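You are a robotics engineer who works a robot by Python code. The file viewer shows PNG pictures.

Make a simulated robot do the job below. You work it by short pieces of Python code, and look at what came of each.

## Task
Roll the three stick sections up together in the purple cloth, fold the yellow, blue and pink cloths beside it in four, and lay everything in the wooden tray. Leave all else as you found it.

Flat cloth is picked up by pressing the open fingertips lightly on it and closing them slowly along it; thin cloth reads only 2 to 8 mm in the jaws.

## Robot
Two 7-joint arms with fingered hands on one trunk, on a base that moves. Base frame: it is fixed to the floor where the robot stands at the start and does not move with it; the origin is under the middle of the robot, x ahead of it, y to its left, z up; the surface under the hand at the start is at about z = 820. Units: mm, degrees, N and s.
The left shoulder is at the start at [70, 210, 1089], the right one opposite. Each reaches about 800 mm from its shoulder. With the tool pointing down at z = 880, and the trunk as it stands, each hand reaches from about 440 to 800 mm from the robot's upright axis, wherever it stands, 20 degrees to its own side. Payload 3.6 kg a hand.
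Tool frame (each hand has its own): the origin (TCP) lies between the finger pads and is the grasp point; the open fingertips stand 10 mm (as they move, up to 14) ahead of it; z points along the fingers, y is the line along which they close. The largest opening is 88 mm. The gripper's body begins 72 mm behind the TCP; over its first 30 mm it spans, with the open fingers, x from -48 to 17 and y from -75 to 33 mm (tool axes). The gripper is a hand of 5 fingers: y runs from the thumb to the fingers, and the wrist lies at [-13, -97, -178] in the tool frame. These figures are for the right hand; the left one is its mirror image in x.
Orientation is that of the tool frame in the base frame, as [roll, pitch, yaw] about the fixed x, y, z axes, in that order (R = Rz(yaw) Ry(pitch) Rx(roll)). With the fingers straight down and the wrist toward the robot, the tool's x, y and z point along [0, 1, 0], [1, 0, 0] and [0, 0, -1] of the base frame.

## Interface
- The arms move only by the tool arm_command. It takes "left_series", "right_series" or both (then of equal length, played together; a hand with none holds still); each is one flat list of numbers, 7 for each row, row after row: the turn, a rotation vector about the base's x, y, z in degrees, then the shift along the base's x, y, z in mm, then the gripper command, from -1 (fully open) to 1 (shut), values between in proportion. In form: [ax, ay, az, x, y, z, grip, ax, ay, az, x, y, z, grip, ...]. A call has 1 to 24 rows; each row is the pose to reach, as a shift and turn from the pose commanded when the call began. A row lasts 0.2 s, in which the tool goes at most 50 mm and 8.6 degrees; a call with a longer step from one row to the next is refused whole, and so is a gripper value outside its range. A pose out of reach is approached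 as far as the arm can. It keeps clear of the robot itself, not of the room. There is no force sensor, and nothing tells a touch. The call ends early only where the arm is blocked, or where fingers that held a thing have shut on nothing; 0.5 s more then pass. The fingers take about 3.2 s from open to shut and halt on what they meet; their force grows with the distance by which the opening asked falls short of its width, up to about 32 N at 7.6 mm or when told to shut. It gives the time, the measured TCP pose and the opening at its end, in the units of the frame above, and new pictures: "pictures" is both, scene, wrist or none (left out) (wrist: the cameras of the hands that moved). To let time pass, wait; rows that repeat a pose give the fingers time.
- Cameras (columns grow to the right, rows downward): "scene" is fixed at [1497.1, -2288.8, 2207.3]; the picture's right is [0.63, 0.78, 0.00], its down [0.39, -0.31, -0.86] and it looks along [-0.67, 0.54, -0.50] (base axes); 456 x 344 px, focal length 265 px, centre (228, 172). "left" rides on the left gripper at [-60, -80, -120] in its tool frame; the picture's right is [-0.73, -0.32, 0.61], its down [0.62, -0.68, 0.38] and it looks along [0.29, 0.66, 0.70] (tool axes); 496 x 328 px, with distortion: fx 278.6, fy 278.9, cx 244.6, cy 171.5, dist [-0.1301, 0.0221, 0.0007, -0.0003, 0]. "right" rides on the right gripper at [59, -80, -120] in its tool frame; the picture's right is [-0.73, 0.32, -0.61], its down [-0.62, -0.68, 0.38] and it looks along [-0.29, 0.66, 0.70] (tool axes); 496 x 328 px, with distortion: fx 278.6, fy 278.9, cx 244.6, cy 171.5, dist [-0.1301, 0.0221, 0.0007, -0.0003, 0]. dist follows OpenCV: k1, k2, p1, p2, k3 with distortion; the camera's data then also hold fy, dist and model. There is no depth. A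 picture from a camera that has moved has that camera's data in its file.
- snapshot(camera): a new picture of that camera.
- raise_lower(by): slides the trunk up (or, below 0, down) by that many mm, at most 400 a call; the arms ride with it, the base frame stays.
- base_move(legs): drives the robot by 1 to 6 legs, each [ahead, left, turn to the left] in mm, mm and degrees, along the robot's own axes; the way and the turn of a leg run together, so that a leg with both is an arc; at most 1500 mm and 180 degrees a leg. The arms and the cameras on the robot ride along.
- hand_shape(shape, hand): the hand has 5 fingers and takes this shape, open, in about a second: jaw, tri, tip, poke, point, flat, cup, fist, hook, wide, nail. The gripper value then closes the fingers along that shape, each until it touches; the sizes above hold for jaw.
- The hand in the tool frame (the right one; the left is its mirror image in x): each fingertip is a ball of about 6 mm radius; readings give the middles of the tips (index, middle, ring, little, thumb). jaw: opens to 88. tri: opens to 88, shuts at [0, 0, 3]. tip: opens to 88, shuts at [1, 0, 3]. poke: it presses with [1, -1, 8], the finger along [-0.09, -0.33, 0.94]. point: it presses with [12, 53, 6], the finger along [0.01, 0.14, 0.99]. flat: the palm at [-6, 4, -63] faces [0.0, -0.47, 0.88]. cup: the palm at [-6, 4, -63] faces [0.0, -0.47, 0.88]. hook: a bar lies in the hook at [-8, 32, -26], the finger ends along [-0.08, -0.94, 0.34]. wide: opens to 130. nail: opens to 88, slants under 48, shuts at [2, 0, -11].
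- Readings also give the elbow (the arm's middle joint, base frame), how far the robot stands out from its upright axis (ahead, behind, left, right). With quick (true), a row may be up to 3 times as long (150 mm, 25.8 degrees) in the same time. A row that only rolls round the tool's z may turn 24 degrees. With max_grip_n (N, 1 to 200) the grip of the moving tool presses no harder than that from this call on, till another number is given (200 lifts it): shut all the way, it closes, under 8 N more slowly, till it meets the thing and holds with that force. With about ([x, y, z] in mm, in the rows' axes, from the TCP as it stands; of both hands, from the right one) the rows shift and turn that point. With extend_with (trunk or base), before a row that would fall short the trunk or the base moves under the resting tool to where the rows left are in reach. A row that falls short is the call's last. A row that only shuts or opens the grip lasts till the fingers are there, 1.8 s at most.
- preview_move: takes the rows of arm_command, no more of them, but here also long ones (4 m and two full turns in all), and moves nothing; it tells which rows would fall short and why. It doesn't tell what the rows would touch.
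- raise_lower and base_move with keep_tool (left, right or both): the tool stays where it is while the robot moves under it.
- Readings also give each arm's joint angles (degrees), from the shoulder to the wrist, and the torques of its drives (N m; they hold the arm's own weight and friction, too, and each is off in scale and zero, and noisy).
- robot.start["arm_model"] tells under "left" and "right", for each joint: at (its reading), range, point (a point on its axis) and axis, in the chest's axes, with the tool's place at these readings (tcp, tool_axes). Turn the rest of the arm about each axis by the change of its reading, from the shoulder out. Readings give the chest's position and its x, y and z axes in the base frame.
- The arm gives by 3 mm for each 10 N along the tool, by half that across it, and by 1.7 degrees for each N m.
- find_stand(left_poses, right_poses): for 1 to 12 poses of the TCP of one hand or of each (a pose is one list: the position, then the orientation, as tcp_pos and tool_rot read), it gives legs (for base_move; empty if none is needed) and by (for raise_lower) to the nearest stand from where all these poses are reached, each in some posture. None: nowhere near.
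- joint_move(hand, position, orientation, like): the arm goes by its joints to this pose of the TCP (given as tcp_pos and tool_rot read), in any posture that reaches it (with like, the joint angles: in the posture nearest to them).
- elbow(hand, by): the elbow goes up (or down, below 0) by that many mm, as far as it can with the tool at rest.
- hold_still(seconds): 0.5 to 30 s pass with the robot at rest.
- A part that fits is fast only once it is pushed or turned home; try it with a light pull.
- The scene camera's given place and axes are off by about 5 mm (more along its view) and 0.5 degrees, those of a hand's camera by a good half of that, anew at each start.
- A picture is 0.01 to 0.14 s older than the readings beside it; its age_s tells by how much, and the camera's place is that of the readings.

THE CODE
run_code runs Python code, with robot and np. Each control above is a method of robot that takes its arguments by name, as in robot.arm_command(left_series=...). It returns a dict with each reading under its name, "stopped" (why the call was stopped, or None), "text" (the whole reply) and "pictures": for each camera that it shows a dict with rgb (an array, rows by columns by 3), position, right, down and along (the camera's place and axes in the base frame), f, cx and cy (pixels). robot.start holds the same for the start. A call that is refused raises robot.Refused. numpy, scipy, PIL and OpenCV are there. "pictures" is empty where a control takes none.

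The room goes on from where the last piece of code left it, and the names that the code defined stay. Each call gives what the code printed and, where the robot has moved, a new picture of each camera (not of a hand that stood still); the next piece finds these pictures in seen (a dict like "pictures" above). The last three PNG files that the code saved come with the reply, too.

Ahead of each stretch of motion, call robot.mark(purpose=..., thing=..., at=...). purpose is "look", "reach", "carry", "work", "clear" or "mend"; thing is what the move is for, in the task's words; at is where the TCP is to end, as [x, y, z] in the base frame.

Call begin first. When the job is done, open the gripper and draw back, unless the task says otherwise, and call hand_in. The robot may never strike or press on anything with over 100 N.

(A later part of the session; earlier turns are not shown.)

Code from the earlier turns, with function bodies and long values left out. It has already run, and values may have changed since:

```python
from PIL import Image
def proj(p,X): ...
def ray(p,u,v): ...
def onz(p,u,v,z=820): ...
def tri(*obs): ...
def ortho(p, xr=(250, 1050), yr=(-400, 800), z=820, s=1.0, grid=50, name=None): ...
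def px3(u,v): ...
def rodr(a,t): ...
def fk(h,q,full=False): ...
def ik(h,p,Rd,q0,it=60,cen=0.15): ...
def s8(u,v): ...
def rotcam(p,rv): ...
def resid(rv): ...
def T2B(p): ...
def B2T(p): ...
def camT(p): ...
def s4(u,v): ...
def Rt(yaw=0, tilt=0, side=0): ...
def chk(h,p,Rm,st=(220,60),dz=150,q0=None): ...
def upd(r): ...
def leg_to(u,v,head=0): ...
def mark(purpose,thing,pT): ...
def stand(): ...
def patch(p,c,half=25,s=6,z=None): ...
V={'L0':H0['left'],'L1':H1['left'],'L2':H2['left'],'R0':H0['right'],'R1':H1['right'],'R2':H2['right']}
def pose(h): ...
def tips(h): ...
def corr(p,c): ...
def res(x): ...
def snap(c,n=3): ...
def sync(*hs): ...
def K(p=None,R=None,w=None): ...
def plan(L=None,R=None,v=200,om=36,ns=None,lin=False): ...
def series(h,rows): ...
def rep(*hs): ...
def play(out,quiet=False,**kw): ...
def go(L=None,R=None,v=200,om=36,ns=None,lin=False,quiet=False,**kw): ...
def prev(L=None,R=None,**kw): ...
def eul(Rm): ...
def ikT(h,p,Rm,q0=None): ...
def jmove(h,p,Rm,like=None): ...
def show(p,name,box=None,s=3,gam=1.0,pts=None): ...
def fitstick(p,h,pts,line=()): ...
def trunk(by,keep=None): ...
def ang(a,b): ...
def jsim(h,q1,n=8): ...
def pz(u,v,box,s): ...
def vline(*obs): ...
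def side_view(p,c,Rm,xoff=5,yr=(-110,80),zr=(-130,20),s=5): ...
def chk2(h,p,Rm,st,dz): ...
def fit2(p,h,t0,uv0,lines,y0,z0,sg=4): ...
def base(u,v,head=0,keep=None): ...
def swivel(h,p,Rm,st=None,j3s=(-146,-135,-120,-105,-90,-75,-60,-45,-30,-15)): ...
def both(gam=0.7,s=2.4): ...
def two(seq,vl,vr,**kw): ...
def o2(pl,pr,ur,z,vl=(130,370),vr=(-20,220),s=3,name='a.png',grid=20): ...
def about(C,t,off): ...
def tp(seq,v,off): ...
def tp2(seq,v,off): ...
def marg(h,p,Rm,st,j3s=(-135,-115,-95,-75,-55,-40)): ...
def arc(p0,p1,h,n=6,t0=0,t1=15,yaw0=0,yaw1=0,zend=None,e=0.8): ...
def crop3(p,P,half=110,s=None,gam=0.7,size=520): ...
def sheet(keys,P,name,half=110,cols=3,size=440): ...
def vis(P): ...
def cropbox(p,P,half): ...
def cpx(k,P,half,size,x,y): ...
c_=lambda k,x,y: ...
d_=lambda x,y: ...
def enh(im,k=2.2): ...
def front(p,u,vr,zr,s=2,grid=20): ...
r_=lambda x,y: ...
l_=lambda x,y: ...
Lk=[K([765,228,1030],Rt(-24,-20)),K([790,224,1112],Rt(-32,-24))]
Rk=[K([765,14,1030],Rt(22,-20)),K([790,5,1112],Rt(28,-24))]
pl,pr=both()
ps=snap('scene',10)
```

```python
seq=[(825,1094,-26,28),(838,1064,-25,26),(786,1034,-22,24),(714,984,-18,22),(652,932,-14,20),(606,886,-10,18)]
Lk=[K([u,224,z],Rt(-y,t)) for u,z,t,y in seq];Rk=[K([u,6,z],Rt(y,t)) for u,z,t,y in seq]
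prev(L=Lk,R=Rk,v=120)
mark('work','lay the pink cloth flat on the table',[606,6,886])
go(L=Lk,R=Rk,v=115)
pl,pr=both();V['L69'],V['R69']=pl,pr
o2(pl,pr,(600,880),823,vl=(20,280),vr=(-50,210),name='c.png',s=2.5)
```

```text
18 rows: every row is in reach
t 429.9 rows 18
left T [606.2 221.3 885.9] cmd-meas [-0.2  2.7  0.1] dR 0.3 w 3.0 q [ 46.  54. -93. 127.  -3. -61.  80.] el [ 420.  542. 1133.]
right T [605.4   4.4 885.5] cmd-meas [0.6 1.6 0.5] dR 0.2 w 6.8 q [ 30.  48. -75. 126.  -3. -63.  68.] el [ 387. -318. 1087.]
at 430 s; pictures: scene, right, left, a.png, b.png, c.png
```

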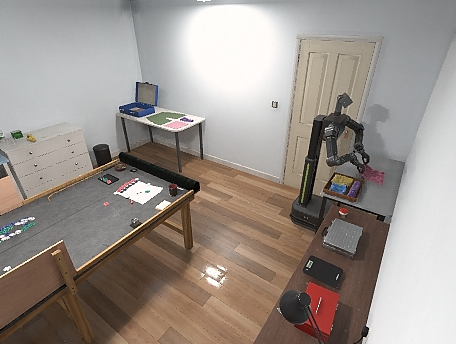

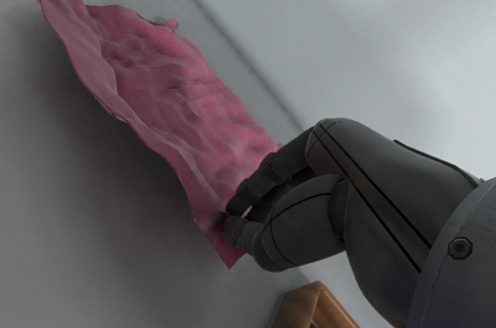

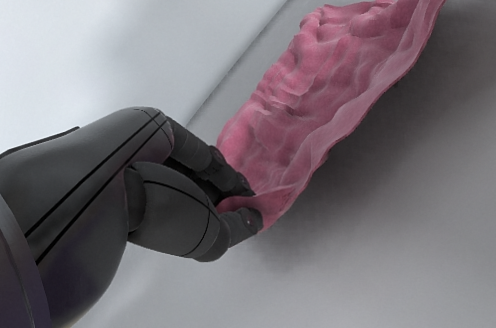

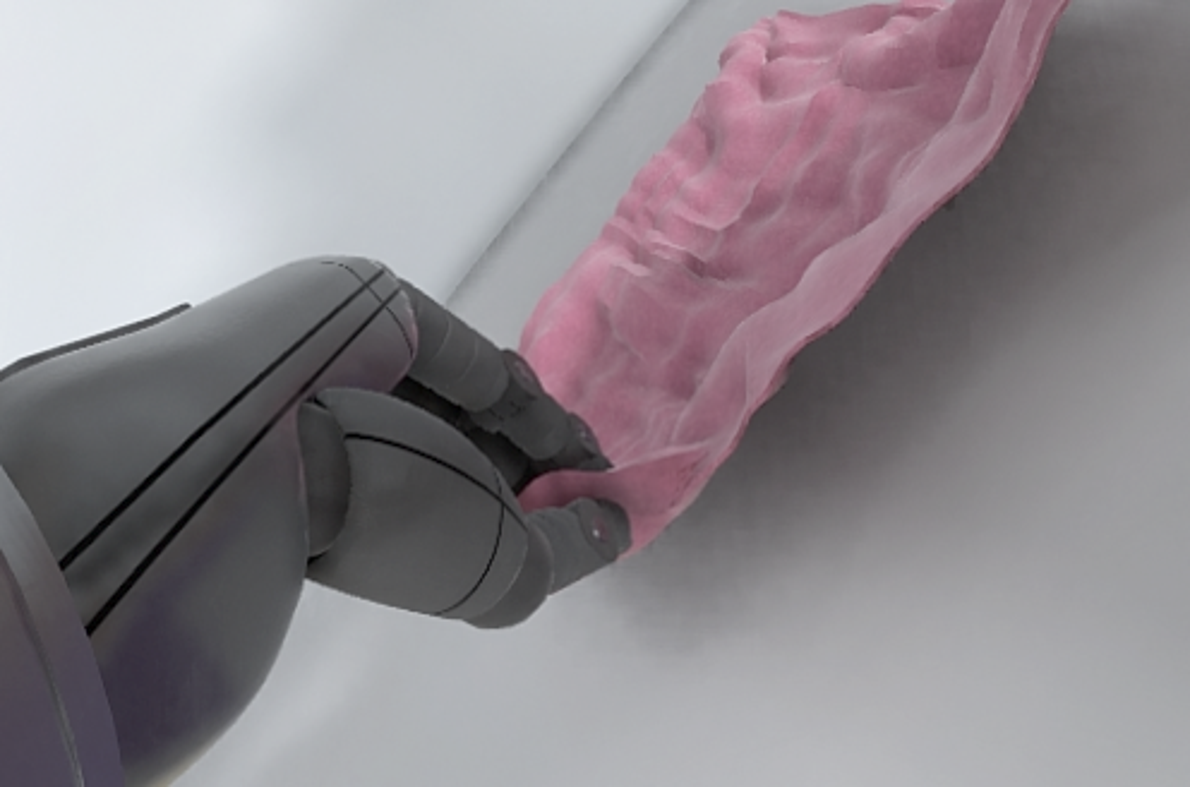

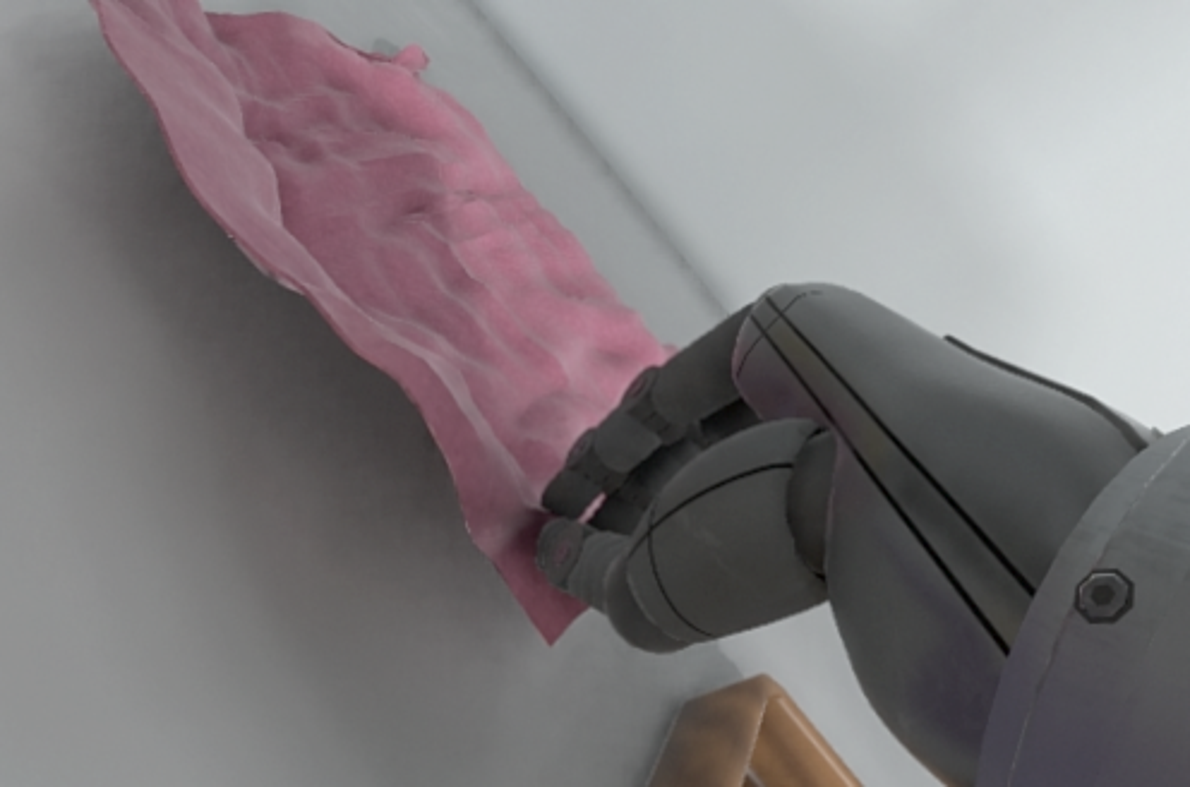

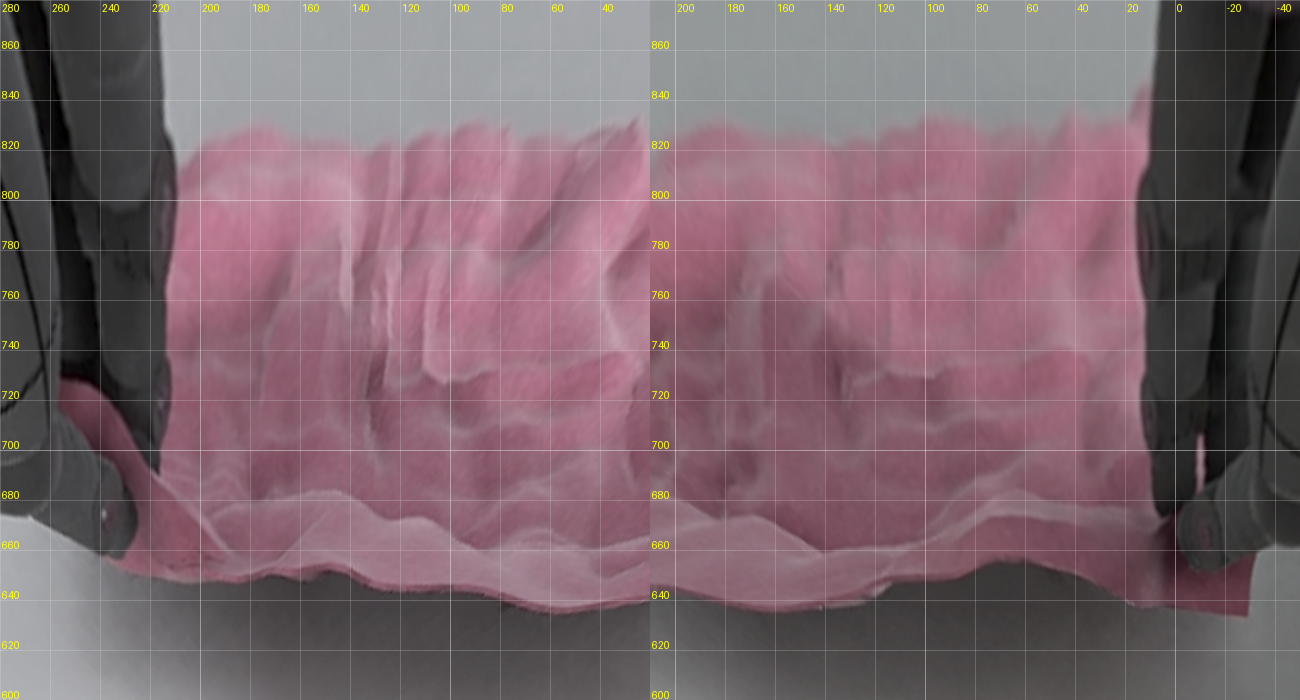

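```python
seq=[(648,912,-3,16),(698,922,6,12),(733,914,11,9)]
Lk=[K([u,223,z],Rt(-y,t)) for u,z,t,y in seq];Rk=[K([u,7,z],Rt(y,t)) for u,z,t,y in seq]
prev(L=Lk,R=Rk,v=120)
mark('work','fold the pink cloth in half',[733,7,914])
go(L=Lk,R=Rk,v=110)
pl,pr=both();V['L70'],V['R70']=pl,pr
o2(pl,pr,(660,900),823,vl=(60,300),vr=(-70,170),name='c.png',s=2.7)
```

```text
8 rows: every row is in reach
t 432.1 rows 8
left T [732.8 221.1 914.2] cmd-meas [ 0.2  1.9 -0.2] dR 0.1 w 3.0 q [ 65.  38. -88.  98.  46. -65.  59.] el [ 510.  479. 1172.]
right T [732.4   5.6 913.7] cmd-meas [0.6 1.4 0.3] dR 0.1 w 6.8 q [ 54.  33. -73.  96.  40. -72.  53.] el [ 497. -252. 1127.]
at 432 s; pictures: scene, right, left, a.png, b.png, c.png
```

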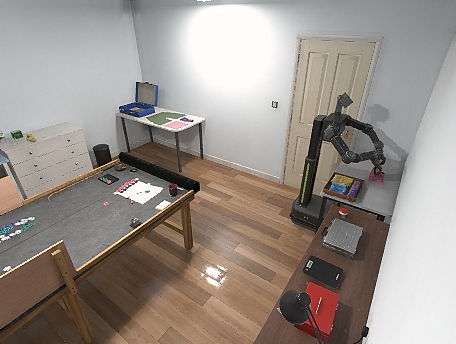

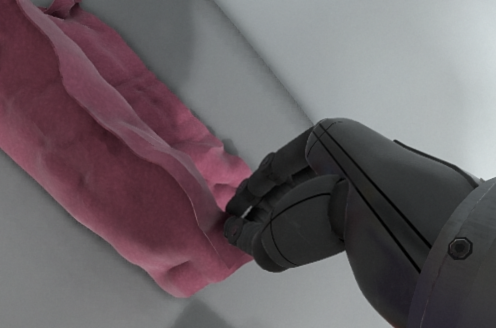

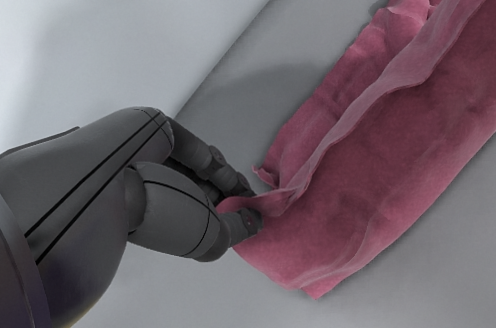

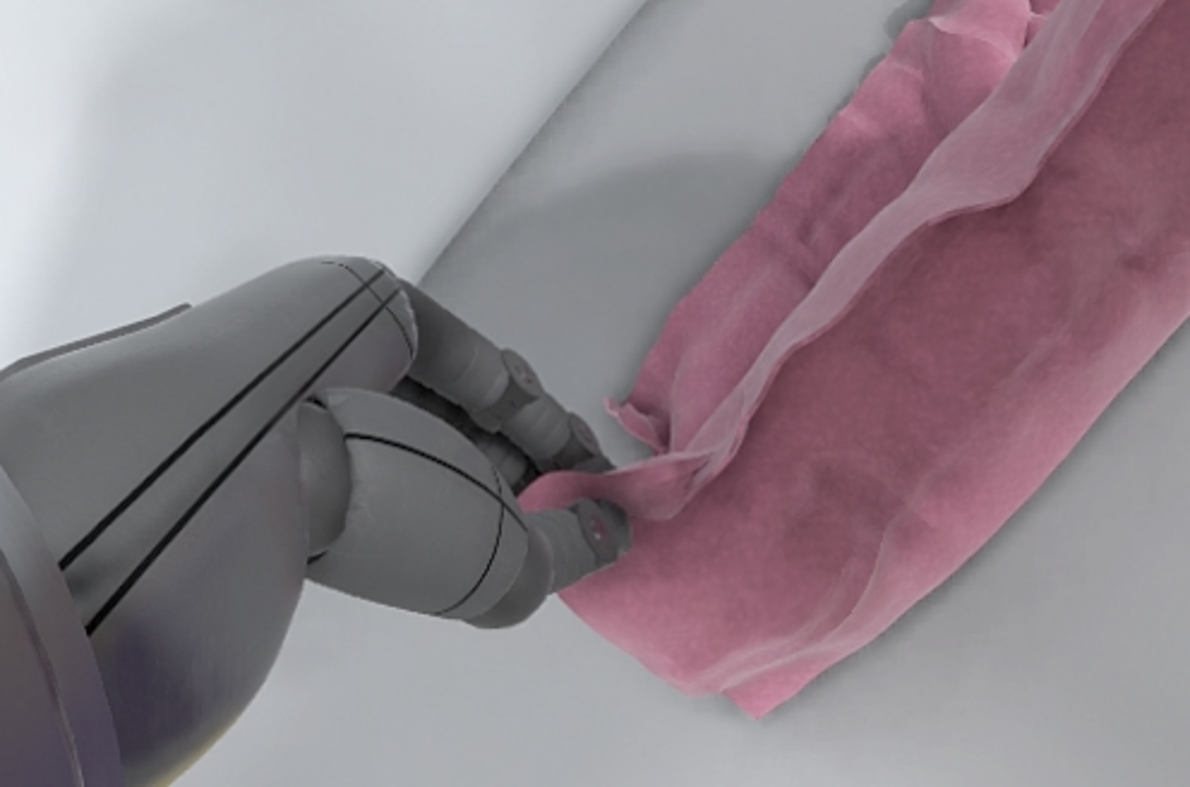

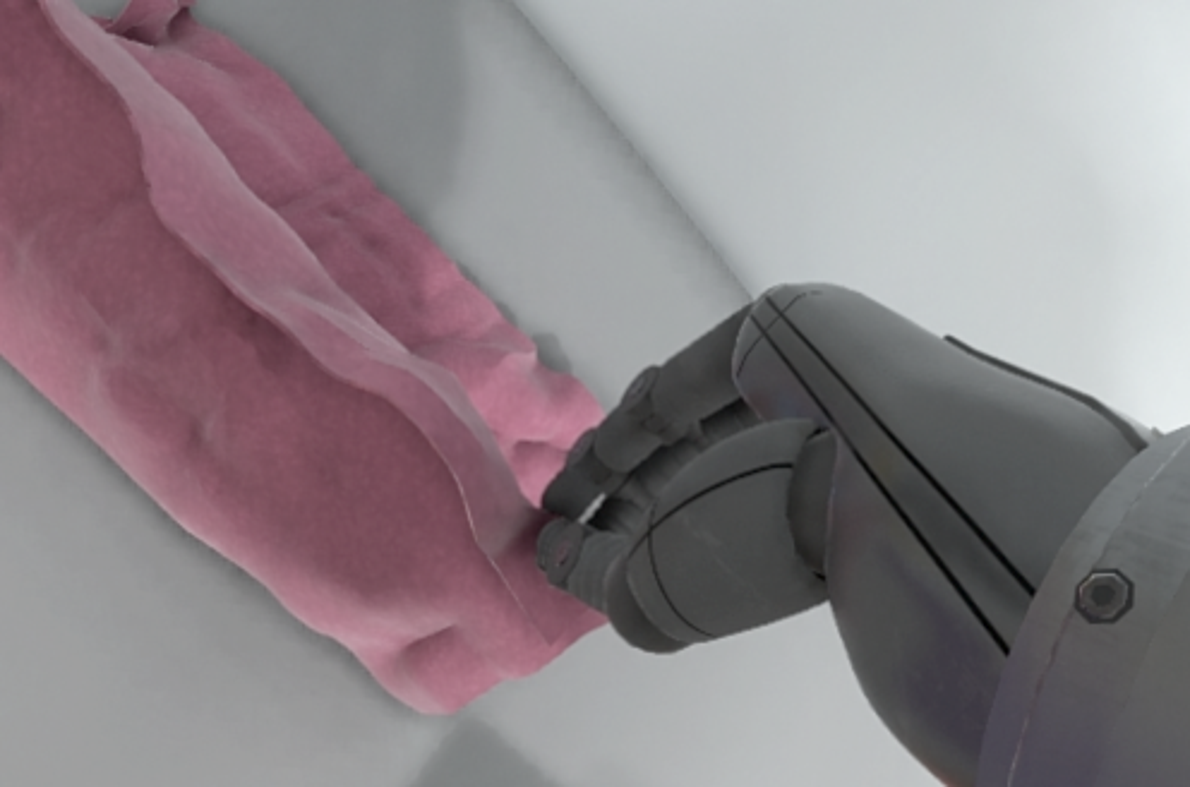

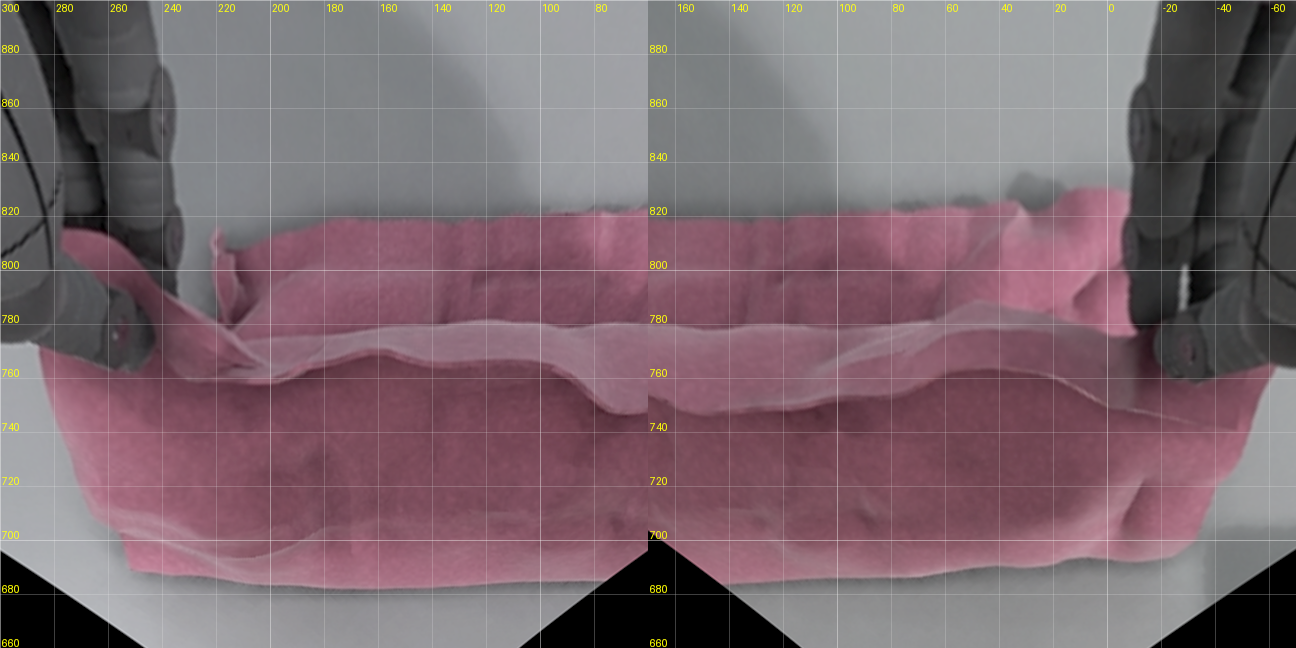

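```python
rep()
pl,pr=both()
```

```text
left T [732.8 221.1 914.2] cmd-meas [ 0.2  1.9 -0.2] dR 0.1 w 3.0 q [ 65.  38. -88.  98.  46. -65.  59.] el [ 510.  479. 1172.]
right T [732.4   5.6 913.7] cmd-meas [0.6 1.4 0.3] dR 0.1 w 6.8 q [ 54.  33. -73.  96.  40. -72.  53.] el [ 497. -252. 1127.]
at 432 s; pictures: a.png, b.png
```

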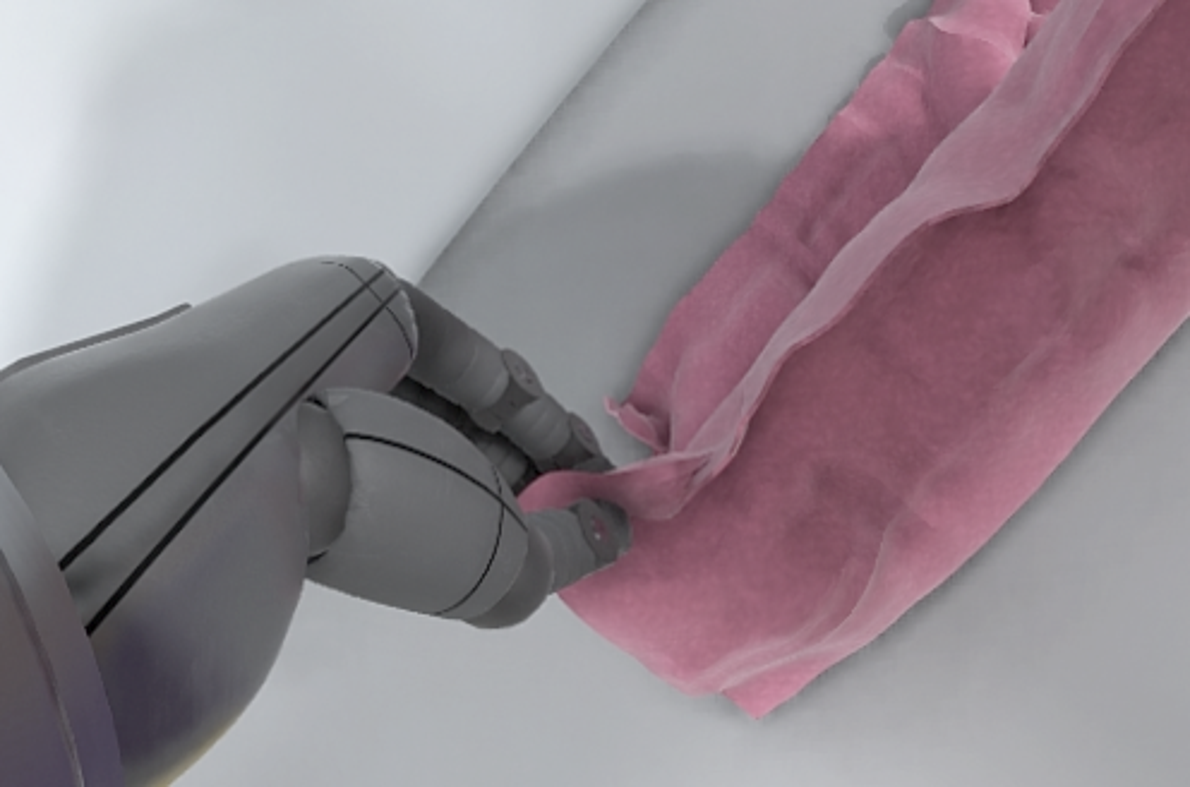

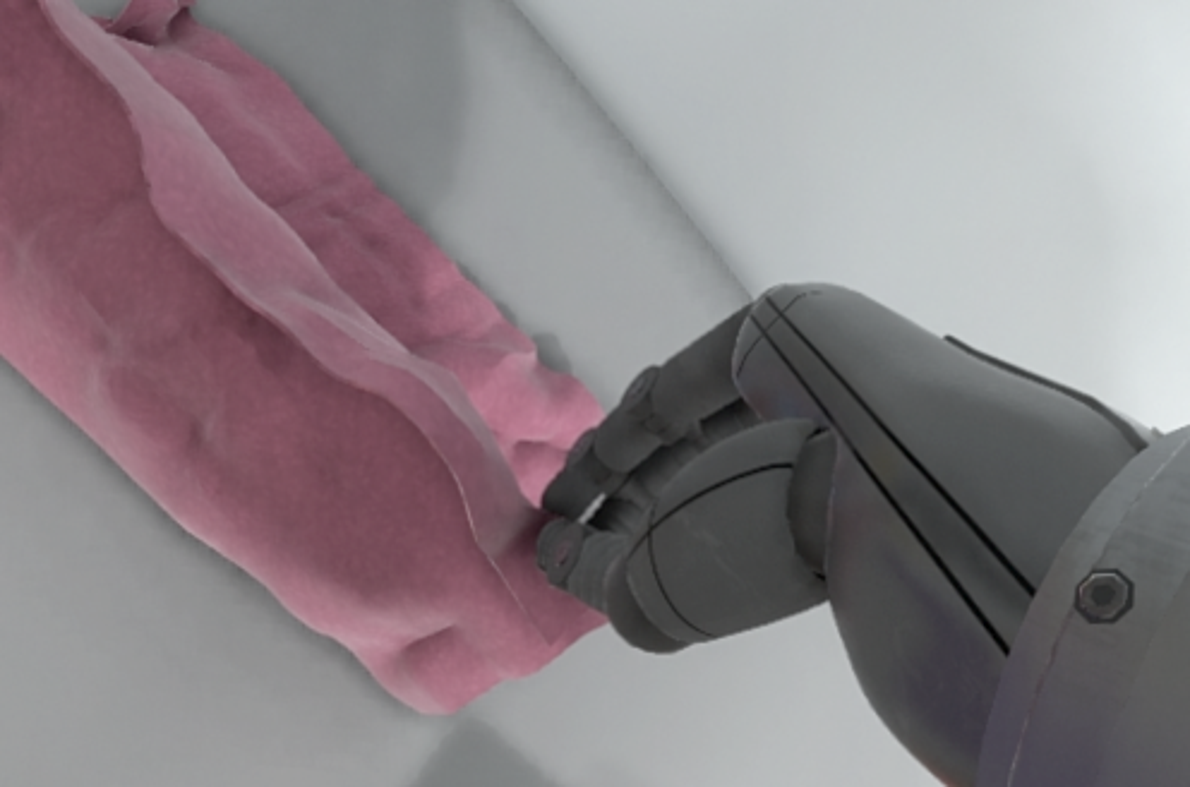

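```python
L=[K((772,220,892),Rt(-6,13)),K((793,217,862),Rt(-3,15)),K((798,216,846),Rt(-2,15))]
R=[K((775,4,892),Rt(6,13)),K((798,1,862),Rt(3,15)),K((803,0,846),Rt(2,15))]
prev(L=L,R=R,v=110)
mark('work','fold the pink cloth in half',(803,0,846))
go(L=L,R=R,v=110)
pl,pr=both()
o2(pl,pr,(640,880),826,vl=(60,290),vr=(-70,160),name='c.png')
```

```text
6 rows: every row is in reach
t 434.1 rows 6
left T [798.2 213.8 845.7] cmd-meas [-0.2  2.2  0.3] dR 0.3 w 3.0 q [ 63.  23. -88.  65.  52. -57.  51.] el [ 536.  403. 1144.]
right T [802.4  -1.4 845.3] cmd-meas [0.6 1.4 0.7] dR 0.1 w 6.8 q [ 55.  19. -72.  62.  43. -62.  44.] el [ 520. -181. 1114.]
at 434 s; pictures: scene, right, left, a.png, b.png, c.png
```

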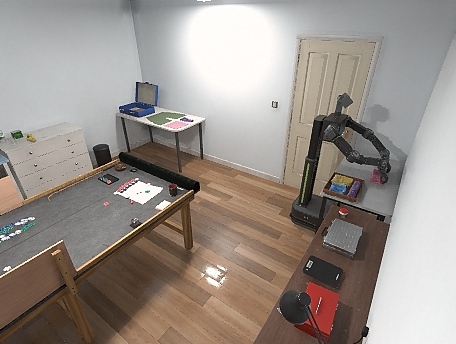

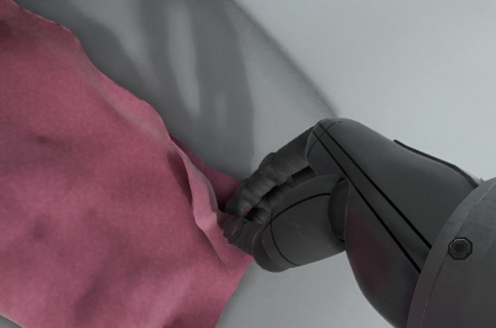

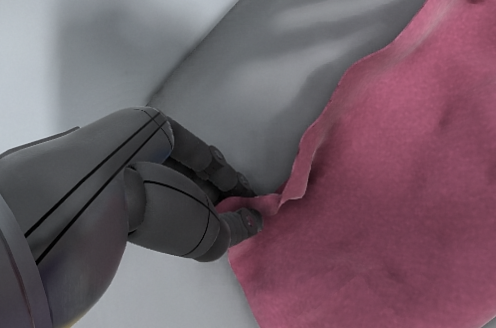

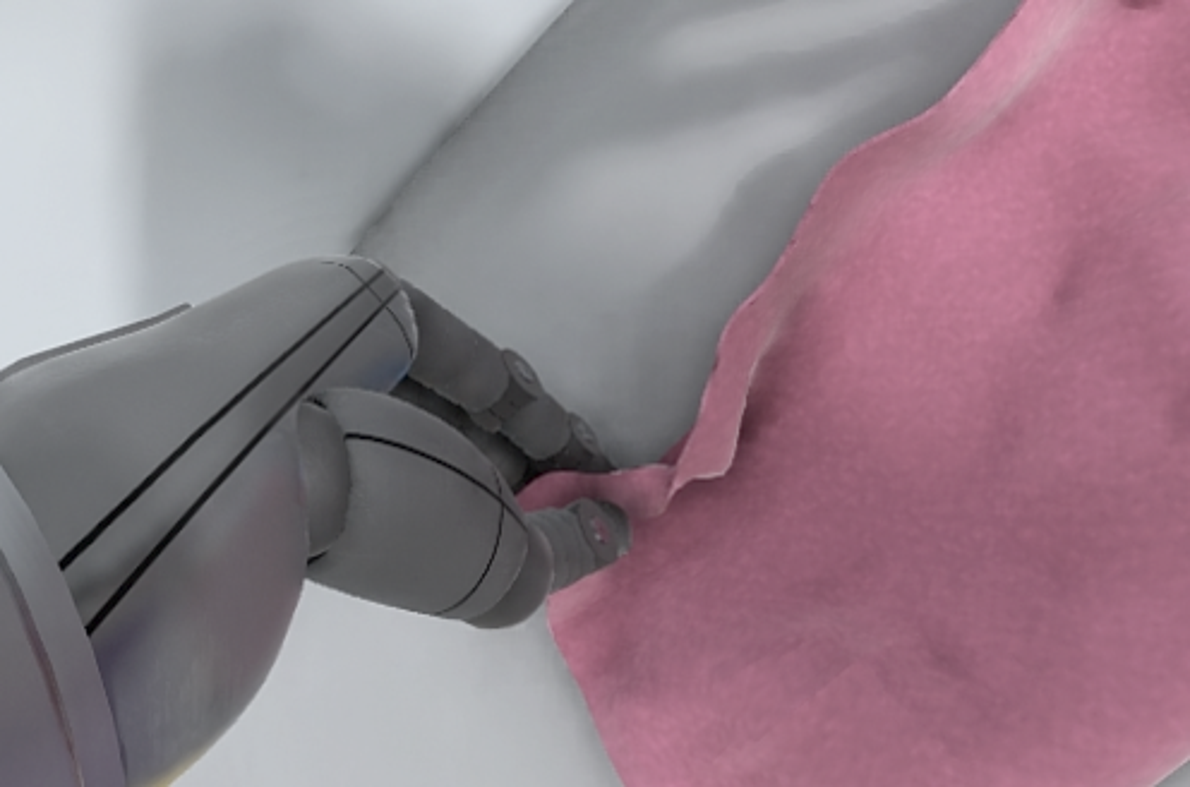

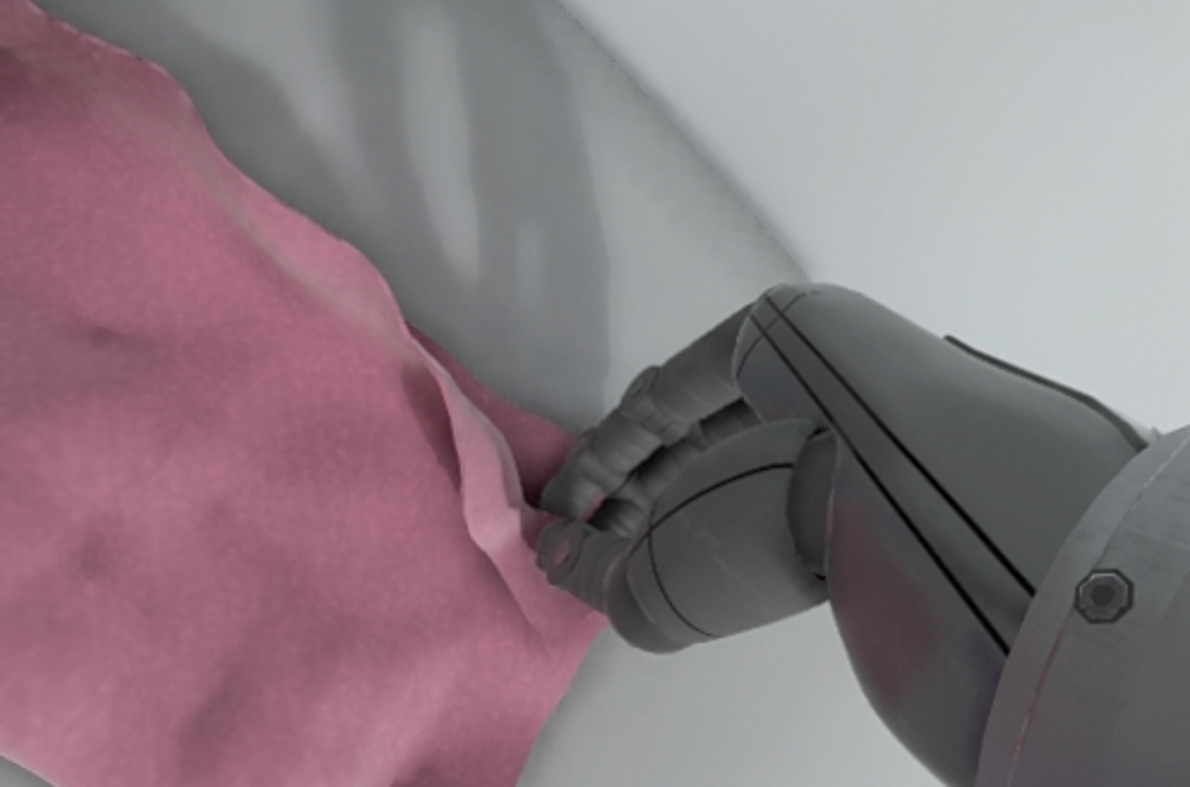

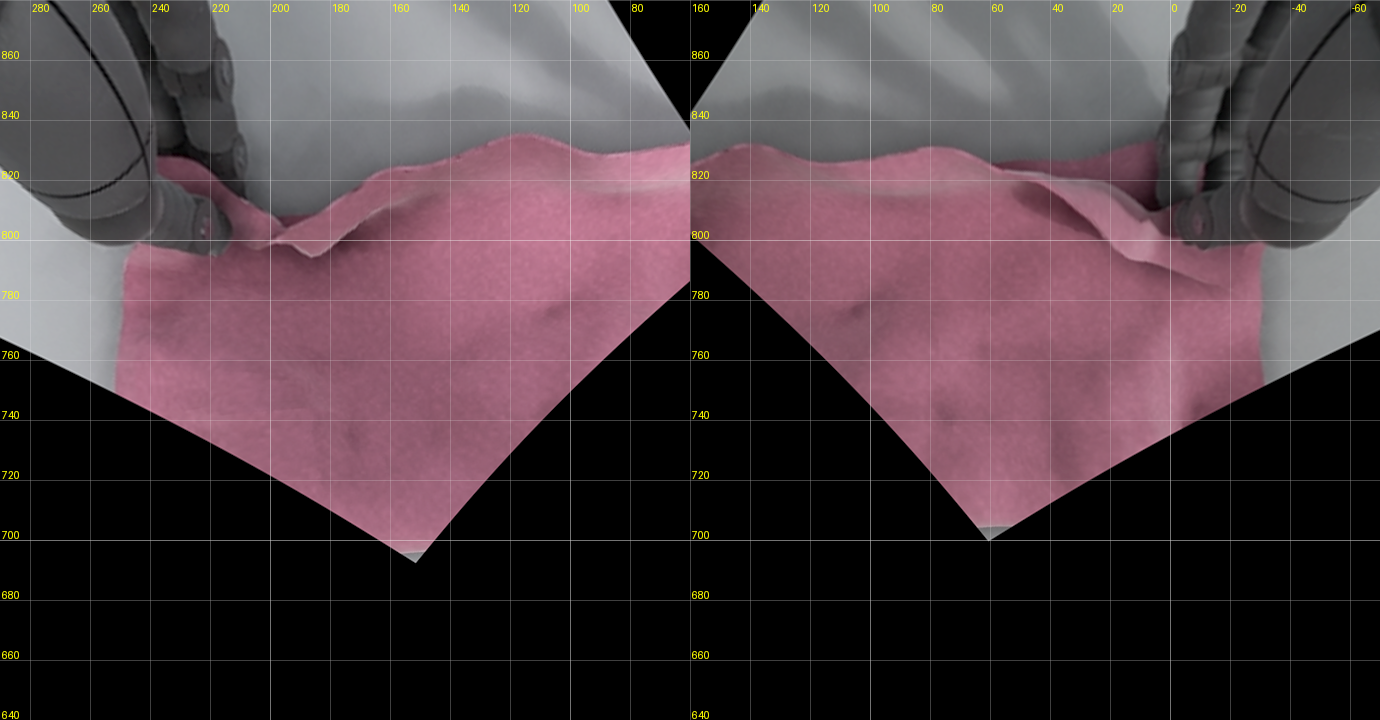

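```python
mark('clear','pink cloth',(776,-25,930))
go(L=[K(None,None,18)],R=[K(None,None,18)],ns=[3],lin=True)
L=[K((806,216,862),Rt(-2,15),20),K((796,226,900),Rt(-6,10),24),K((771,241,930),Rt(-10,5),24)]
R=[K((811,0,862),Rt(2,15),20),K((801,-10,900),Rt(6,10),24),K((776,-25,930),Rt(10,5),24)]
go(L=L,R=R,v=130)
pl,pr=both()
o2(pl,pr,(640,880),826,vl=(60,290),vr=(-70,160),name='c.png')
```

```text
t 435.3 rows 3
left T [798.4 213.9 845.7] cmd-meas [-0.4  2.1  0.3] dR 0.3 w 17.8 q [ 63.  23. -88.  65.  52. -57.  51.] el [ 535.  404. 1144.]
right T [802.8  -1.7 844.9] cmd-meas [0.2 1.7 1.1] dR 0.1 w 17.6 q [ 55.  19. -72.  62.  43. -62.  44.] el [ 520. -181. 1114.]
t 436.9 rows 5
left T [771.2 238.6 930.2] cmd-meas [-0.2  2.4 -0.2] dR 0.2 w 23.5 q [ 67.  40. -88.  94.  45. -59.  56.] el [ 509.  486. 1181.]
right T [775.6 -27.  929. ] cmd-meas [0.4 2.  1. ] dR 0.1 w 24.0 q [ 55.  36. -71.  92.  40. -65.  47.] el [ 493. -265. 1137.]
at 437 s; pictures: scene, right, left, a.png, b.png, c.png
```

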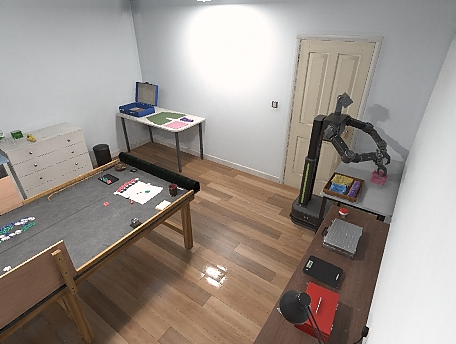

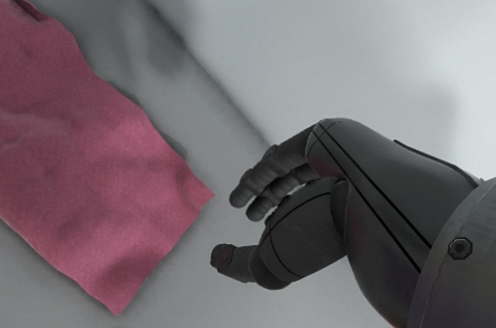

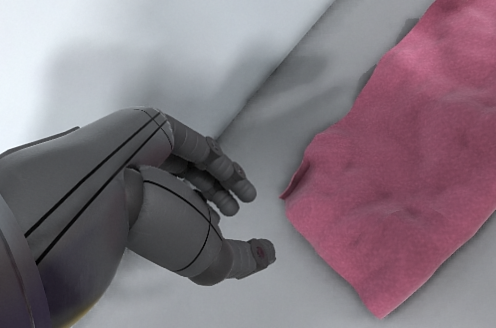

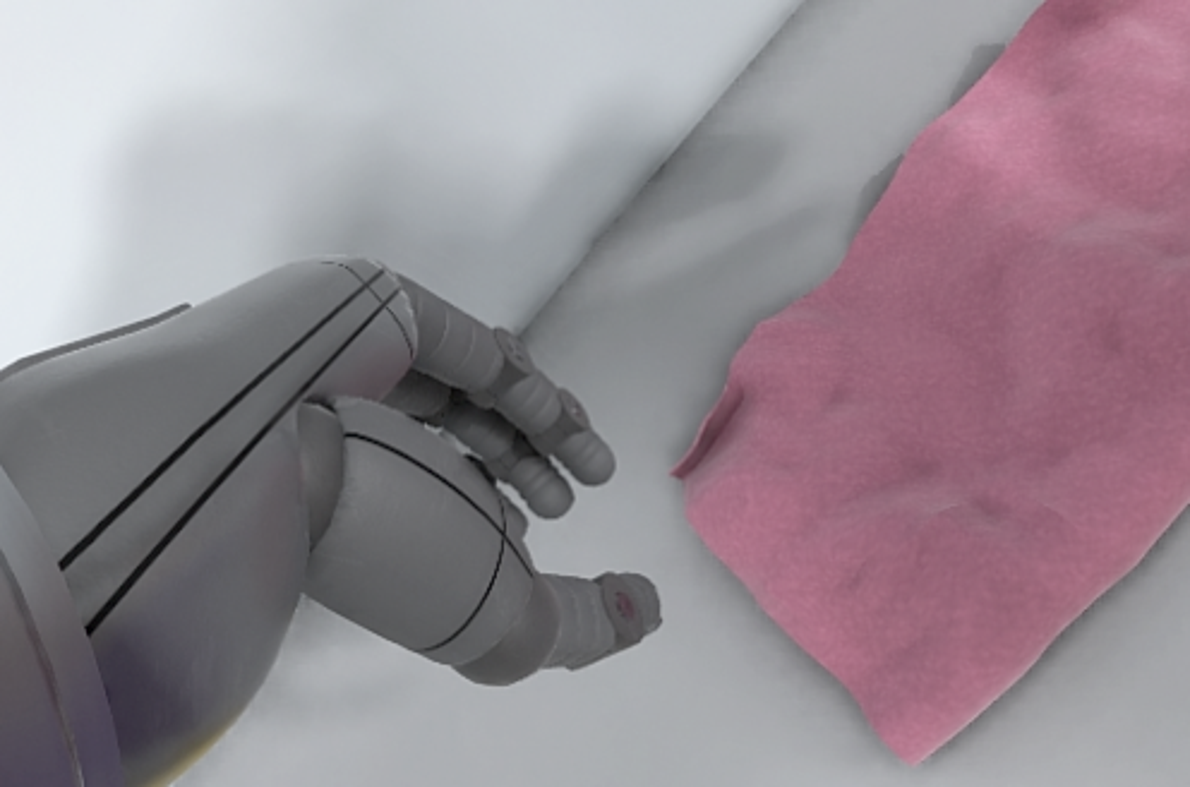

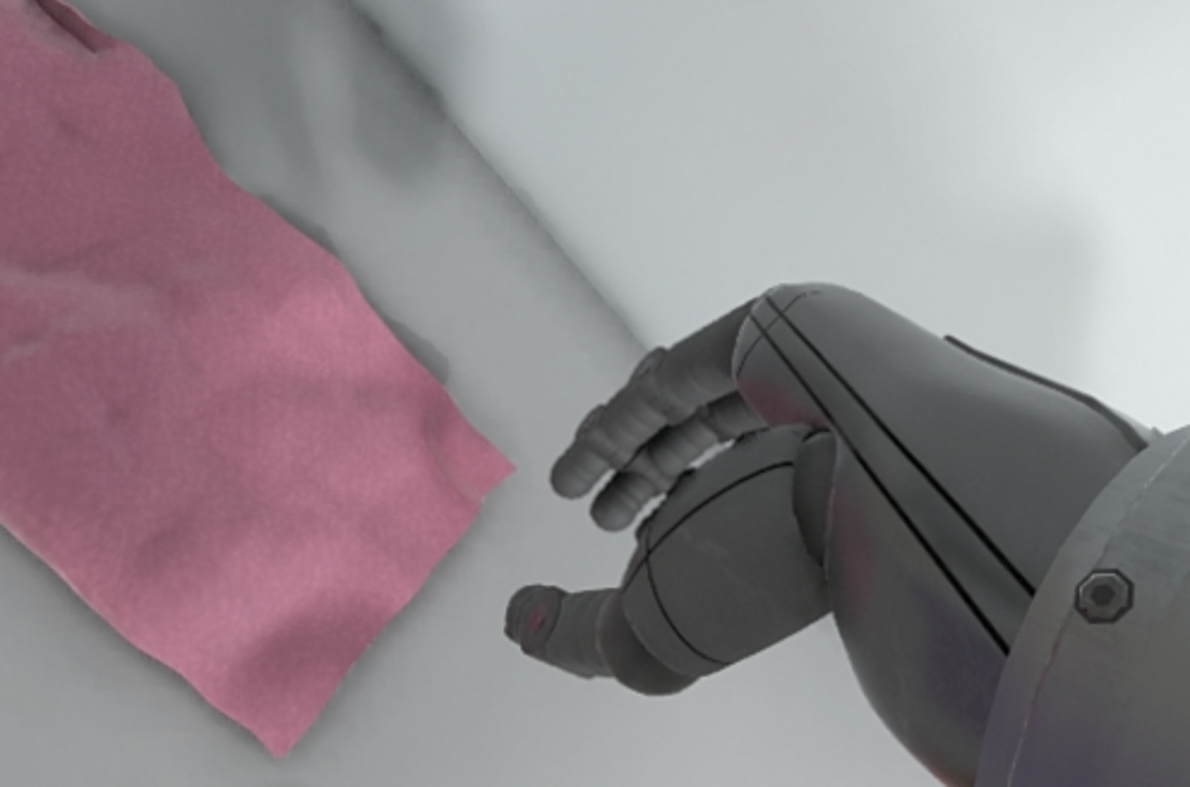

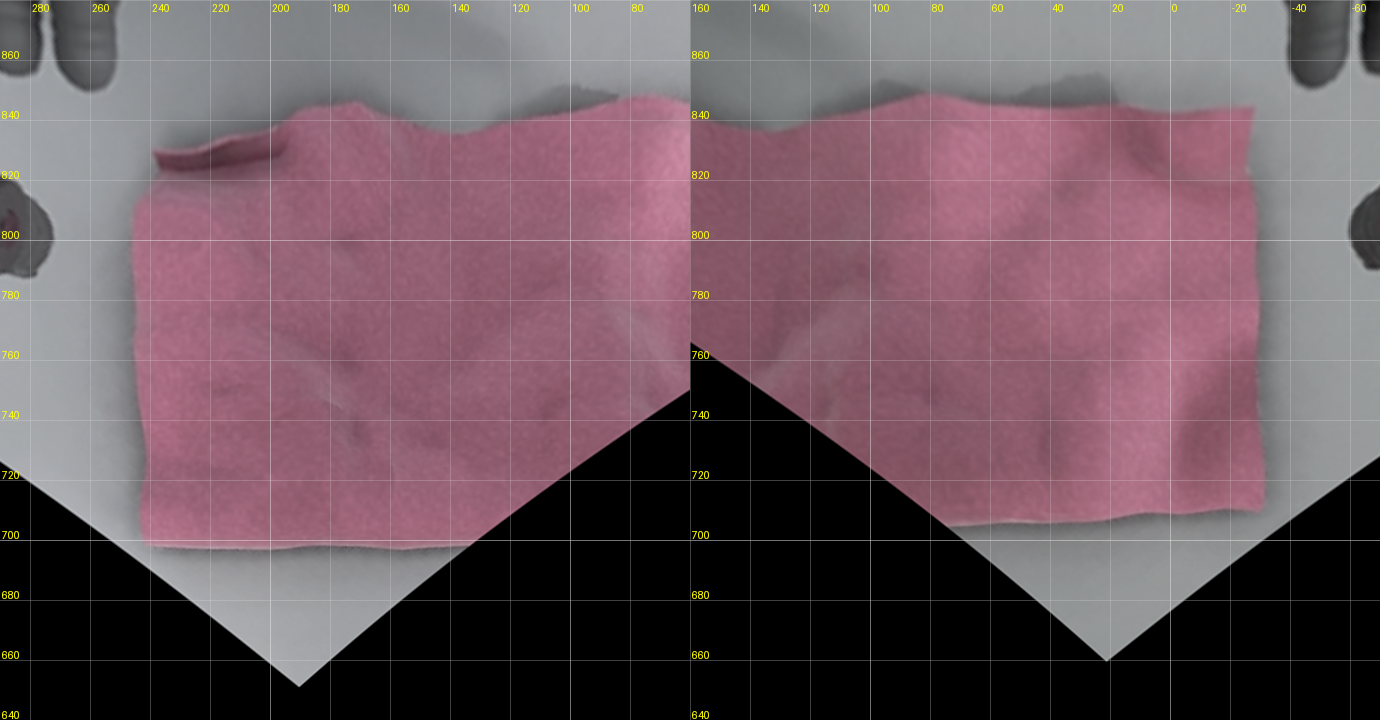

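```python
V['pinkhalf']=(pl,pr)
st=list(stand());print(st)
for ch in (1278,1245,1220):
    s_=[st[0],st[1],st[2],ch]
    print(ch)
    for p,R_ in [((764,107,880),Rt(91,-2)),((764,107,828),Rt(91,-2)),((764,107,828),Rt(91,-8)),((755,105,1020),Rt(91,-8)),((600,30,1010),Rt(91,-8)),((492,-25,965),Rt(91,-8)),((490,-140,925),Rt(91,-12)),((490,-240,880),Rt(91,-15)),((490,-260,880),Rt(91,-25))]:
        print('  ',p,marg('right',p,R_,s_))
    print('   left',marg('left',(775,285,990),Rt(-26,-8),s_))
```

```text
[np.float64(200.72418017889163), np.float64(99.94460211292983), np.float64(-0.09999999999999964), np.float64(1278.9)]
1278
   (764, 107, 880) -7/21/31/23/14/8
   (764, 107, 828) -9/16/27/25/19/15
   (764, 107, 828) -18/6/26/24/19/15
   (755, 105, 1020) -13/17/30/20/9/-1
   (600, 30, 1010) 12/27/27/27/17/6
   (492, -25, 965) 9/9/9/9/9/9
   (490, -140, 925) 12/24/24/24/24/24
   (490, -240, 880) 10/14/16/19/22/24
   (490, -260, 880) x/-1/3/7/12/11
   left 12/32/43/37/29/22
1245
   (764, 107, 880) -6/23/30/22/12/5
   (764, 107, 828) -8/19/31/24/16/10
   (764, 107, 828) -17/10/31/25/18/12
   (755, 105, 1020) -13/16/29/19/7/-3
   (600, 30, 1010) 12/25/25/25/15/4
   (492, -25, 965) 6/6/6/6/6/6
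   (490, -140, 925) 12/20/20/20/20/20
   (490, -240, 880) 12/18/19/19/19/20
   (490, -260, 880) 1/3/5/7/9/11
   left 12/32/40/34/26/18
1220
   (764, 107, 880) -6/23/30/20/10/2
   (764, 107, 828) -7/21/31/23/14/7
   (764, 107, 828) -16/12/32/25/16/10
   (755, 105, 1020) -13/16/27/17/5/-5
   (600, 30, 1010) 12/24/24/24/14/3
   (492, -25, 965) 4/4/4/4/4/4
   (490, -140, 925) 12/17/17/17/17/17
   (490, -240, 880) 12/21/20/19/18/16
   (490, -260, 880) 6/x/7/7/7/7
   left 12/32/39/32/23/16
at 437 s; pictures: none, as the robot has not moved
```

```python
L=[K((774,268,965),Rt(-19,-2),24),K((775,290,990),Rt(-26,-8),24),K(),K()]
R=[K((770,35,925),Rt(48,2),32),K((765,95,895),Rt(85,-2),38),K((764,107,862),Rt(91,-2),38),K((764,107,828),Rt(91,-2),38)]
prev(L=L,R=R)
prev(L=L+[K()],R=R+[K((764,107,828),Rt(91,-8),0)])
```

```text
14 rows: every row is in reach
15 rows: every row is in reach
at 437 s; pictures: scene
```

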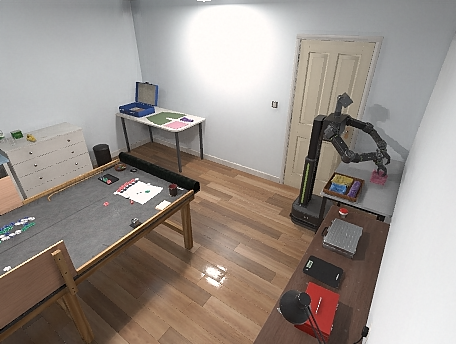

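```python
L=[K((774,268,965),Rt(-19,-2),24),K((775,290,990),Rt(-26,-8),24),K()]
R=[K((770,35,925),Rt(48,2),32),K((765,95,895),Rt(85,-2),38),K((764,108,852),Rt(91,-2),38)]
mark('reach','middle of the half-folded pink cloth',(764,108,828))
go(L=L,R=R,om=40)
print(tips('right'))
pl,pr=both()
o2(pl,pr,(660,880),828,vl=(-50,260),vr=(-50,260),s=2.2,name='c.png')
```

```text
t 440.6 rows 12
left T [775.1 289.  989.4] cmd-meas [-0.1  1.   0.6] dR 0.2 w 23.5 q [ 69.  56. -86. 103.  50. -40.  36.] el [ 459.  549. 1210.]
right T [763.9 106.4 851.5] cmd-meas [0.1 1.6 0.5] dR 0.2 w 37.0 q [ 56.  10. -70.  45.  95. -58. -73.] el [ 531. -133. 1116.]
[[758.6 131.4 848.8]
 [773.4 131.4 849.5]
 [786.4 132.3 852.8]
 [798.6 133.1 862.2]
 [765.3  82.  848.4]]
at 441 s; pictures: scene, right, left, a.png, b.png, c.png
```

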